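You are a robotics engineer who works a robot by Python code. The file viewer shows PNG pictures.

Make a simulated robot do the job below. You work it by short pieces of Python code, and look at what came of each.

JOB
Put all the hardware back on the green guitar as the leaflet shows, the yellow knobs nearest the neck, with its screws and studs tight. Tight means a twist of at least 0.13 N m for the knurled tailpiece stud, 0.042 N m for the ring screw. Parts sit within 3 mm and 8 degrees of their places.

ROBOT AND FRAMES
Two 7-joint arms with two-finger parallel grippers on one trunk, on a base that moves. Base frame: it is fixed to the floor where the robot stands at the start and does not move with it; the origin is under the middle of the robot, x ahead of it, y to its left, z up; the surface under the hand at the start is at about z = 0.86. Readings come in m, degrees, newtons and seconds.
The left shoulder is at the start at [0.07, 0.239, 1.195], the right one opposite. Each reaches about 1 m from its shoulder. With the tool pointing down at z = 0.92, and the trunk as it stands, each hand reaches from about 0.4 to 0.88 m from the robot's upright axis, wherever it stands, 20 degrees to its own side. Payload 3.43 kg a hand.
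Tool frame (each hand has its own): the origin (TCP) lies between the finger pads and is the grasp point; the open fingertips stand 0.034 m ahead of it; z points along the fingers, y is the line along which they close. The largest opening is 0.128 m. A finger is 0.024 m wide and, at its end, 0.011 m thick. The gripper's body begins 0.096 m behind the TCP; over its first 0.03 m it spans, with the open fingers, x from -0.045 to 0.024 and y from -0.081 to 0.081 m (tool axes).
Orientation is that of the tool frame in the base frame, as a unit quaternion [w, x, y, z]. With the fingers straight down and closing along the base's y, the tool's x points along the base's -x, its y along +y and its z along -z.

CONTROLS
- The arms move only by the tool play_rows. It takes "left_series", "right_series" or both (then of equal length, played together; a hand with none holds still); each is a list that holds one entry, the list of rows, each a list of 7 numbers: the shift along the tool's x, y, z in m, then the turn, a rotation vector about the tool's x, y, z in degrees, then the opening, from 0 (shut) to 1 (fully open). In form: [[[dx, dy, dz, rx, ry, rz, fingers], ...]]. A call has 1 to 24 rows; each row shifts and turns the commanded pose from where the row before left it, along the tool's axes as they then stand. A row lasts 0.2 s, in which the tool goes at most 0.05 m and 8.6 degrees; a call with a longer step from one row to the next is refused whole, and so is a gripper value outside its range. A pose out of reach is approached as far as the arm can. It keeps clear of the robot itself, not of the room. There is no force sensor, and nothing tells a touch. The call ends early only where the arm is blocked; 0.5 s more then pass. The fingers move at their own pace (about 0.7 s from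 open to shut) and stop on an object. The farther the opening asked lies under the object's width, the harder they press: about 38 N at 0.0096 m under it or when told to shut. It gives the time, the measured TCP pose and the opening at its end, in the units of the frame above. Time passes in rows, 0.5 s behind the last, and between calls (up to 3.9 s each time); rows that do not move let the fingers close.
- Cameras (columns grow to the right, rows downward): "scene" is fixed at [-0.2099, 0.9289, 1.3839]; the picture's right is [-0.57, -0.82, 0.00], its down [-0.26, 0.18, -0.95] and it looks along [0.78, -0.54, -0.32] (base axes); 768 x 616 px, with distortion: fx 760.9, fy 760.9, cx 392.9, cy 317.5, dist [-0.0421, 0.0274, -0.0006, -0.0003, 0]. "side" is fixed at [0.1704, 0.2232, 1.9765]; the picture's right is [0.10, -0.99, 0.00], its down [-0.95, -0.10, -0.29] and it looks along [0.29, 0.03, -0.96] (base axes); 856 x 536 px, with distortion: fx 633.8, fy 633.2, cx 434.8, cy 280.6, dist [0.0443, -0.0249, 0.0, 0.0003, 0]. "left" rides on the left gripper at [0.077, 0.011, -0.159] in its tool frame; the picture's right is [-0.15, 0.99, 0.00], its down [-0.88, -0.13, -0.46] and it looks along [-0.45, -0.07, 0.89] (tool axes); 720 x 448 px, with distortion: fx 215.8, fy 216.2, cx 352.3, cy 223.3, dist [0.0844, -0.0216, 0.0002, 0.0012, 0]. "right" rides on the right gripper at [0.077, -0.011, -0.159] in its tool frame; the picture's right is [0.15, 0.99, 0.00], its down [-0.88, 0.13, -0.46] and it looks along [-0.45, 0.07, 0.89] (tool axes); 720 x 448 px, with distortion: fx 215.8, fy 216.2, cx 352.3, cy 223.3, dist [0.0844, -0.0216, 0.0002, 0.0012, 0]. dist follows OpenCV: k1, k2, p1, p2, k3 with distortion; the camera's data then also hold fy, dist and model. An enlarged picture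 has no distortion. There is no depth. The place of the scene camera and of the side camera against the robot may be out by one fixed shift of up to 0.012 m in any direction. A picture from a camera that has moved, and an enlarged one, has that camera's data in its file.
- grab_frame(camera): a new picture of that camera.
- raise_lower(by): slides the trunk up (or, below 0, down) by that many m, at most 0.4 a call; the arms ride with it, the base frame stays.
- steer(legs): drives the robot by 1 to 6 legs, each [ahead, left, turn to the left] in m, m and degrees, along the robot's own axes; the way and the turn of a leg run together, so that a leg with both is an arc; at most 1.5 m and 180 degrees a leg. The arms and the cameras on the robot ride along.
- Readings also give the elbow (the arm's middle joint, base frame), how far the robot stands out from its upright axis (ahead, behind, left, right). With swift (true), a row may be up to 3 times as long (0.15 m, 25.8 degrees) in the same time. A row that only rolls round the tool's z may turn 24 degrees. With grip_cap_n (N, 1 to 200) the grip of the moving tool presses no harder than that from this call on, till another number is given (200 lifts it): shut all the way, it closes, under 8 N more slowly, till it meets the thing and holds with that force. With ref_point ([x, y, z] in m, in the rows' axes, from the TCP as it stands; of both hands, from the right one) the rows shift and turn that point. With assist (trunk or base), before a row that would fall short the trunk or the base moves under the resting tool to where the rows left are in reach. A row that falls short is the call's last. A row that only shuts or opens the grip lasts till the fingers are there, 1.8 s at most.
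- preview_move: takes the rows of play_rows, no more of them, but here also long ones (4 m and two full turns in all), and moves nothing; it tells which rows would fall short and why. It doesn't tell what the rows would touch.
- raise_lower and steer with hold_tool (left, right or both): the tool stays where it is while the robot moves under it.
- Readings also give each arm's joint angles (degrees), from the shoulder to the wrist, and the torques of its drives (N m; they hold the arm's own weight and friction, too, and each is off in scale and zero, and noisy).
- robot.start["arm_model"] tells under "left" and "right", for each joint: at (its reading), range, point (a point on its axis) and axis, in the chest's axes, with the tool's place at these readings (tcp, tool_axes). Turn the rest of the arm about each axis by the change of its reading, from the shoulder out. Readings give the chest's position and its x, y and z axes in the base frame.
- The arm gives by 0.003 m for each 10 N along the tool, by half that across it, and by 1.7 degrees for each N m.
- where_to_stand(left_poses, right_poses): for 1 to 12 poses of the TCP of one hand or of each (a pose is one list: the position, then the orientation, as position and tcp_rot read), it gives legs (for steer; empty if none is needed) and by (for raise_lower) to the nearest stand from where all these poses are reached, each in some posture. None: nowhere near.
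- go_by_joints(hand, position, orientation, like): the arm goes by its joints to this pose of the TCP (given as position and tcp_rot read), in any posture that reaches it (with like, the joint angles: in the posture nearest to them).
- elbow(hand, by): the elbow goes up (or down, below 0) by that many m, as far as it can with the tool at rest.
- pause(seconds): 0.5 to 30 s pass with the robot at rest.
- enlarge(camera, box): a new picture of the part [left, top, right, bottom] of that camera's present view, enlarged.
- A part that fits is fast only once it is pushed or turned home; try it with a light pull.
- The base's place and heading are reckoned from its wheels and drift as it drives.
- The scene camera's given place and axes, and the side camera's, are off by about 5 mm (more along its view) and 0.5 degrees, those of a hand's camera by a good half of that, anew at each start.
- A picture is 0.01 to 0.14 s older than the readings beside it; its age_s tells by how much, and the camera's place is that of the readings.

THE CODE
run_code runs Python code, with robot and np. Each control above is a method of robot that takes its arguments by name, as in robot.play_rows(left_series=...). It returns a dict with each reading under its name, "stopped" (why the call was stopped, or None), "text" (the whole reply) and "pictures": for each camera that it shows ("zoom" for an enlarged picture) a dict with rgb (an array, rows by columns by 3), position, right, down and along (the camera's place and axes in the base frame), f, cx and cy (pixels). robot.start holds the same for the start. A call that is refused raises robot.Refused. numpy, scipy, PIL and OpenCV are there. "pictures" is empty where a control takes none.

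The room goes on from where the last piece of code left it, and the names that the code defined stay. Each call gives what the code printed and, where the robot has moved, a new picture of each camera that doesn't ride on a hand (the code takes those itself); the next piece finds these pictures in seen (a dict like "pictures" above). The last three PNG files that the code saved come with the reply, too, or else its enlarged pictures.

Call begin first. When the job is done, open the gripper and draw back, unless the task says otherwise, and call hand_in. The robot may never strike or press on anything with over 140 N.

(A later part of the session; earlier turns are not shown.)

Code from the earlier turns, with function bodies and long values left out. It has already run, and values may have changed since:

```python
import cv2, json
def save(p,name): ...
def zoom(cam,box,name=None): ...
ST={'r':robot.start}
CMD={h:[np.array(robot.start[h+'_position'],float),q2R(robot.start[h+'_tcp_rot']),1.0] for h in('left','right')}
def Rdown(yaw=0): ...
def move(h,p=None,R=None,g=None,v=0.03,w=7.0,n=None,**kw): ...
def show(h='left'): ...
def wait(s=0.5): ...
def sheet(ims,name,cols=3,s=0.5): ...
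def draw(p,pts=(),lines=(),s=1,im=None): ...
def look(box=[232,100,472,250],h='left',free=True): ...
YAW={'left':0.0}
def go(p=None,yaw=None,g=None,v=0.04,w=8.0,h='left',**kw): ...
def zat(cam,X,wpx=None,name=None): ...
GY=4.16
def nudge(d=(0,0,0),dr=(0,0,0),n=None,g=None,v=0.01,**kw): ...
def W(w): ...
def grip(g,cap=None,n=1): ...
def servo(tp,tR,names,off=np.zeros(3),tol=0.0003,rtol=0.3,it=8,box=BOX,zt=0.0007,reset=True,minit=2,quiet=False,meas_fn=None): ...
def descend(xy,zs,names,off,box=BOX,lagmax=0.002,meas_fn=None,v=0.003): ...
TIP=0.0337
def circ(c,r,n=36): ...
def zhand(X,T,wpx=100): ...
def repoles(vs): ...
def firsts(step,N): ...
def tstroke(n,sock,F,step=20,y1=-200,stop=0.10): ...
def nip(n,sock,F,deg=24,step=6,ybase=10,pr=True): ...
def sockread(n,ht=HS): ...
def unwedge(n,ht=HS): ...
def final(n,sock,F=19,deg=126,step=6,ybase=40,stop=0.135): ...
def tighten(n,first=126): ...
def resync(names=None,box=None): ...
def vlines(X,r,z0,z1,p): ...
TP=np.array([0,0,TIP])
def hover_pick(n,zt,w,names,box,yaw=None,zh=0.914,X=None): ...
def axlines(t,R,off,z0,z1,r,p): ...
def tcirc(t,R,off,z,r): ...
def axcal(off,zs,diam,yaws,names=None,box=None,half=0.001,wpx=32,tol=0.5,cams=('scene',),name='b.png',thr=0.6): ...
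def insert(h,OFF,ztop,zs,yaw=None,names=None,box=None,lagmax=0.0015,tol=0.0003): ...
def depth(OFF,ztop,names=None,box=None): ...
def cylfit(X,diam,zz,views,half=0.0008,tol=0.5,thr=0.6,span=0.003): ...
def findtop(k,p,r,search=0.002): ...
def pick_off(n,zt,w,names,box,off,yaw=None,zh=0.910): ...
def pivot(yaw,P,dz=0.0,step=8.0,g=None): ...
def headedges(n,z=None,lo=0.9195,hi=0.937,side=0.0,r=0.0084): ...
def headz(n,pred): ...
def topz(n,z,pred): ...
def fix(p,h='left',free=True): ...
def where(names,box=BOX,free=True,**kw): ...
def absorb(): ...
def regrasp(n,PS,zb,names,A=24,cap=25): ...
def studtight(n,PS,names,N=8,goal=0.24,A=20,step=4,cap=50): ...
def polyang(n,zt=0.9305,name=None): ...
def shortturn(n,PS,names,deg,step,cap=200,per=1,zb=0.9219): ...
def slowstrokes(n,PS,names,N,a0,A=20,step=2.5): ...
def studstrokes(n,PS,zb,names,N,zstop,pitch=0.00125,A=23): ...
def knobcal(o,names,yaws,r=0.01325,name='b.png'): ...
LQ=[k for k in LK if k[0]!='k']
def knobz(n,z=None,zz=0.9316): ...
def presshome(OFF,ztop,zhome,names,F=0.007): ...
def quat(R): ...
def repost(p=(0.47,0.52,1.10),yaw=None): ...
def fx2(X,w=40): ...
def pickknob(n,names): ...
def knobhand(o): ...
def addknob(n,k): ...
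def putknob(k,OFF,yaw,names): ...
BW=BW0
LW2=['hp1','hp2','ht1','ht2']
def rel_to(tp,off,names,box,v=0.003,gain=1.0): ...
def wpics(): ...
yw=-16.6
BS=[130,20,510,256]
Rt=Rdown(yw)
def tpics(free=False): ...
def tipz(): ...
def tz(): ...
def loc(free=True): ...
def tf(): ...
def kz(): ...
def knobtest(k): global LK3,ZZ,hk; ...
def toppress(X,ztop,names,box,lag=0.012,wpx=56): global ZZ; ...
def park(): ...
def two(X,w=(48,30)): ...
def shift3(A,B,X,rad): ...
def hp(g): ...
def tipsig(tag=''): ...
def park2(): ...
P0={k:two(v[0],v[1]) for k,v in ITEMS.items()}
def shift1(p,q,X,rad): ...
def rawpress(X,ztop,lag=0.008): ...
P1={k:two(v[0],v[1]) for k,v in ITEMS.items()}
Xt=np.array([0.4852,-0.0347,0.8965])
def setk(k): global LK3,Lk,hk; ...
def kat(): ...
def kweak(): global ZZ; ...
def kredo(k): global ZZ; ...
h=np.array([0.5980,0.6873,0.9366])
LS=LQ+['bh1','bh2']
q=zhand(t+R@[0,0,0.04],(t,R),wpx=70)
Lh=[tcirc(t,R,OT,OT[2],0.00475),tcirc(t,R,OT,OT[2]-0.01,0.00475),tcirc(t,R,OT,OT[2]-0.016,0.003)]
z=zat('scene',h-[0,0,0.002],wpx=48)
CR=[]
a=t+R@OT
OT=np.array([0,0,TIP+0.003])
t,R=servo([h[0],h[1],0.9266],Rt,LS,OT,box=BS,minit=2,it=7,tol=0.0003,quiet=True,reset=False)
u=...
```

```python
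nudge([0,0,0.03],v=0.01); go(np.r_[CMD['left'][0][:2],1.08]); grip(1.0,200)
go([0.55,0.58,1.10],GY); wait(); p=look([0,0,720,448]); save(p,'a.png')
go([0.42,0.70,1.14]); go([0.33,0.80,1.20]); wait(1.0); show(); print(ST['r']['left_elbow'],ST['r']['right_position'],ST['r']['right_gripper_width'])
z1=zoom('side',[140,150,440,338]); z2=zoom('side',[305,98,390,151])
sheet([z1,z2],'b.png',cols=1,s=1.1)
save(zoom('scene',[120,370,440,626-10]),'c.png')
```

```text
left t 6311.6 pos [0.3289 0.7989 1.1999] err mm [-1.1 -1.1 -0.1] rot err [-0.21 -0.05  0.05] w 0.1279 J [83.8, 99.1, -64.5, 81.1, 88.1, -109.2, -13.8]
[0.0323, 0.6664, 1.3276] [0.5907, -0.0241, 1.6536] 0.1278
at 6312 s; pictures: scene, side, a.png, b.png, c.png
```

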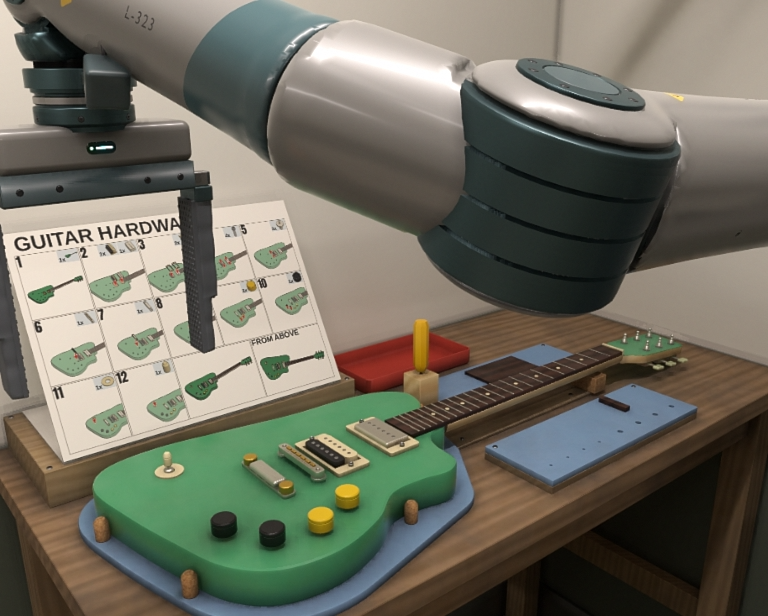

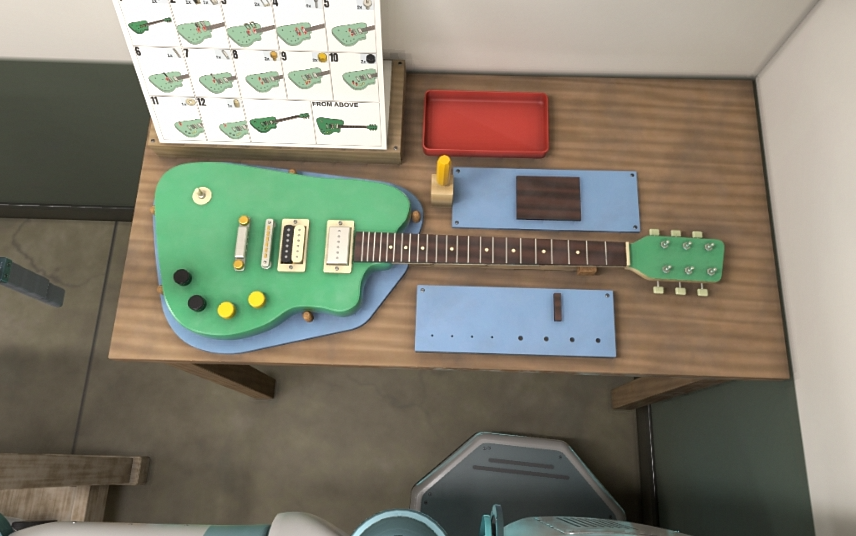

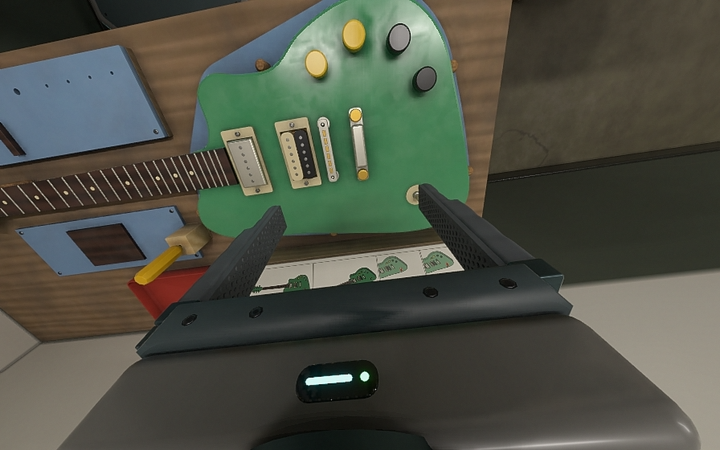

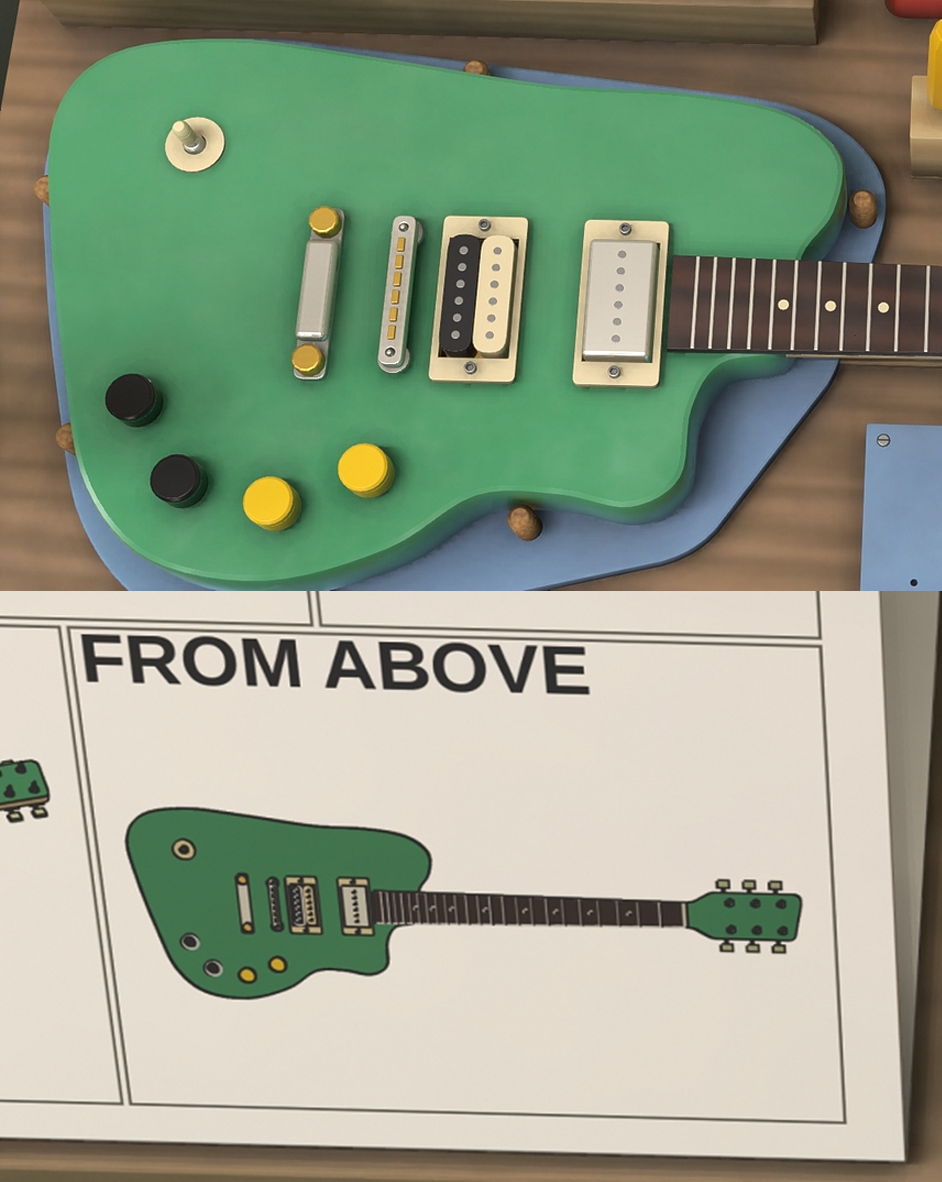

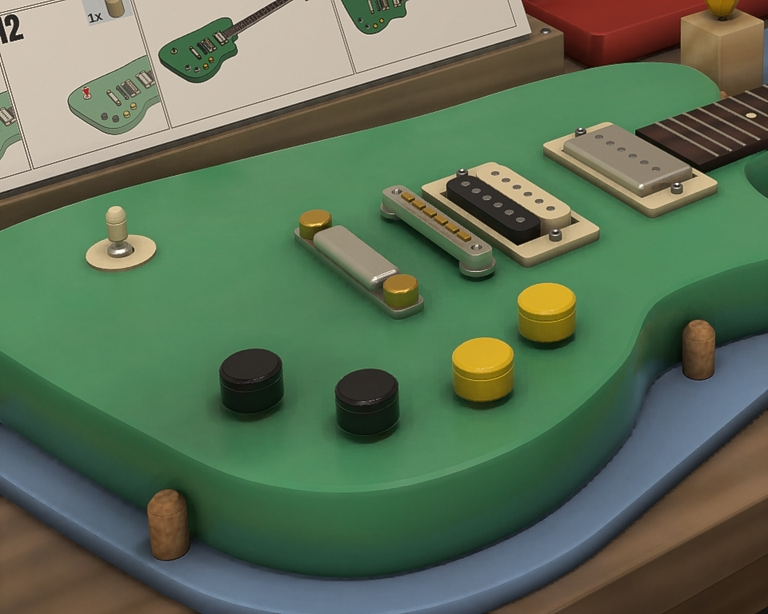

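```python
def shiftbox(p,q,box):
    ga,gb=[cv2.GaussianBlur(cv2.cvtColor(i['rgb'],cv2.COLOR_RGB2GRAY).astype(np.float32),(0,0),1.0) for i in(p,q)]
    ga,gb=[np.sqrt(np.hypot(cv2.Sobel(g,cv2.CV_32F,1,0),cv2.Sobel(g,cv2.CV_32F,0,1))) for g in(ga,gb)]
    m=np.zeros(ga.shape,np.uint8); m[box[1]:box[3],box[0]:box[2]]=1
    c,Wm=cv2.findTransformECC(ga,gb,np.eye(2,3,dtype=np.float32),cv2.MOTION_TRANSLATION,(3,100,1e-5),m,3); return Wm[:,2].round(2),round(c,2)
a,b=P0['B'][0],P1['B'][0]
for n,bx in dict(wheel_near=(420,470,580,515),wheel_far=(108,240,170,282),pin_near=(490,380,512,400),saddles=(290,230,400,330),stud=(125,500,265,560),ring=(690,400,760,470)).items(): print(n,shiftbox(a,b,bx))
sheet([a,b],'a.png',cols=2,s=0.9)
s0=robot.start['pictures']['side']['rgb']; s1=robot.grab_frame(camera='side')['pictures']['side']['rgb']
sheet([s0,s1],'b.png',cols=1,s=1)
```

```text
wheel_near (array([-0.01, -0.  ], dtype=float32), 1.0)
wheel_far (array([-0.18, -0.03], dtype=float32), 0.99)
pin_near (array([-0.01,  0.  ], dtype=float32), 1.0)
saddles (array([-1.7 , -0.29], dtype=float32), 0.99)
stud (array([-0.02, -0.03], dtype=float32), 0.99)
ring (array([-0.1 ,  0.02], dtype=float32), 0.99)
at 6312 s; pictures: a.png, b.png
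```

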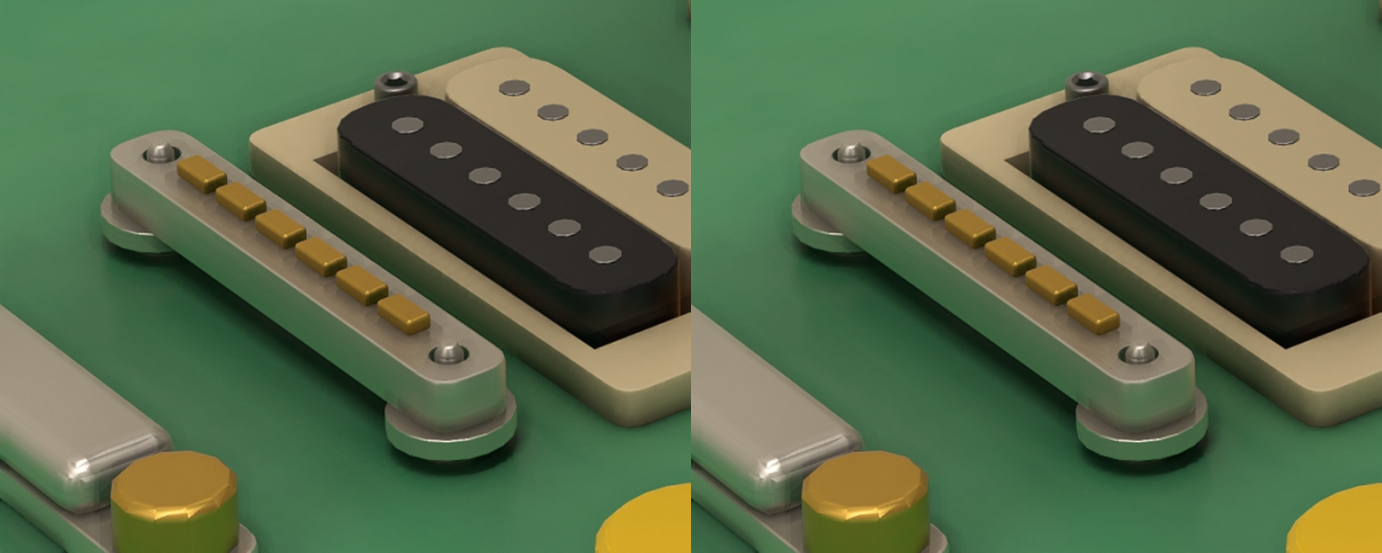

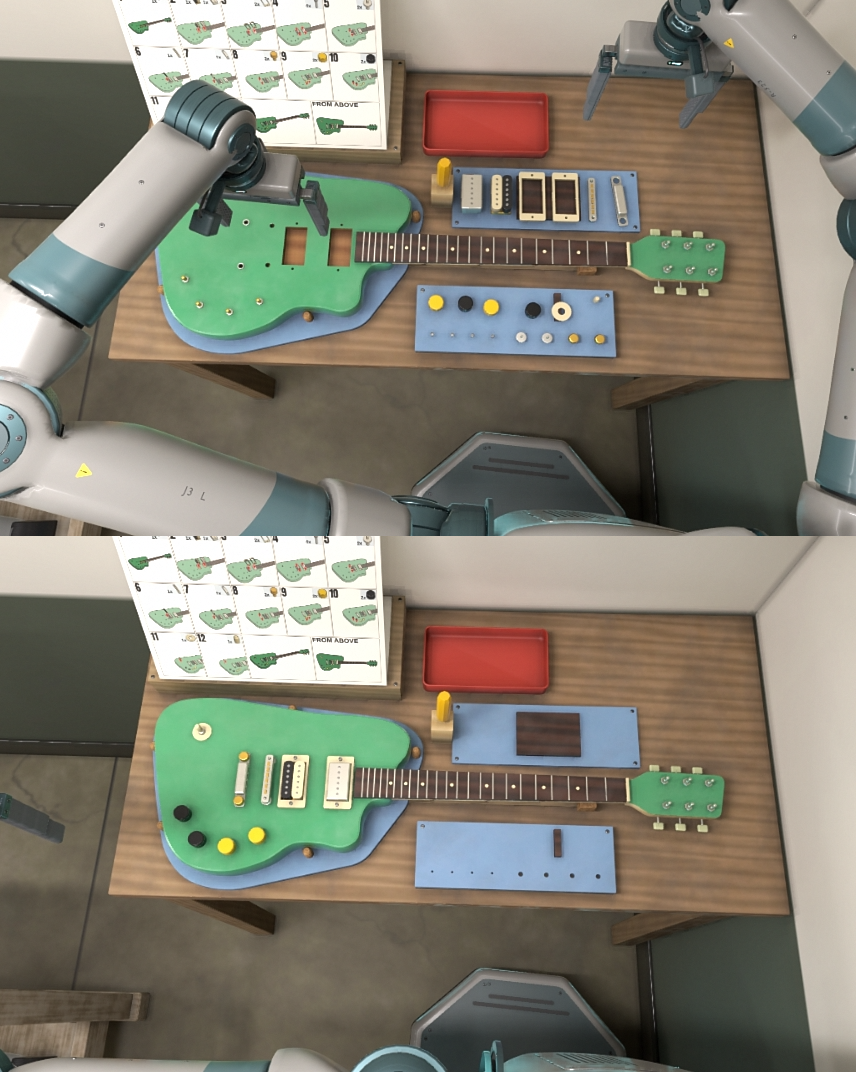

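Request:
hand_in()

```text
Handed in.
```

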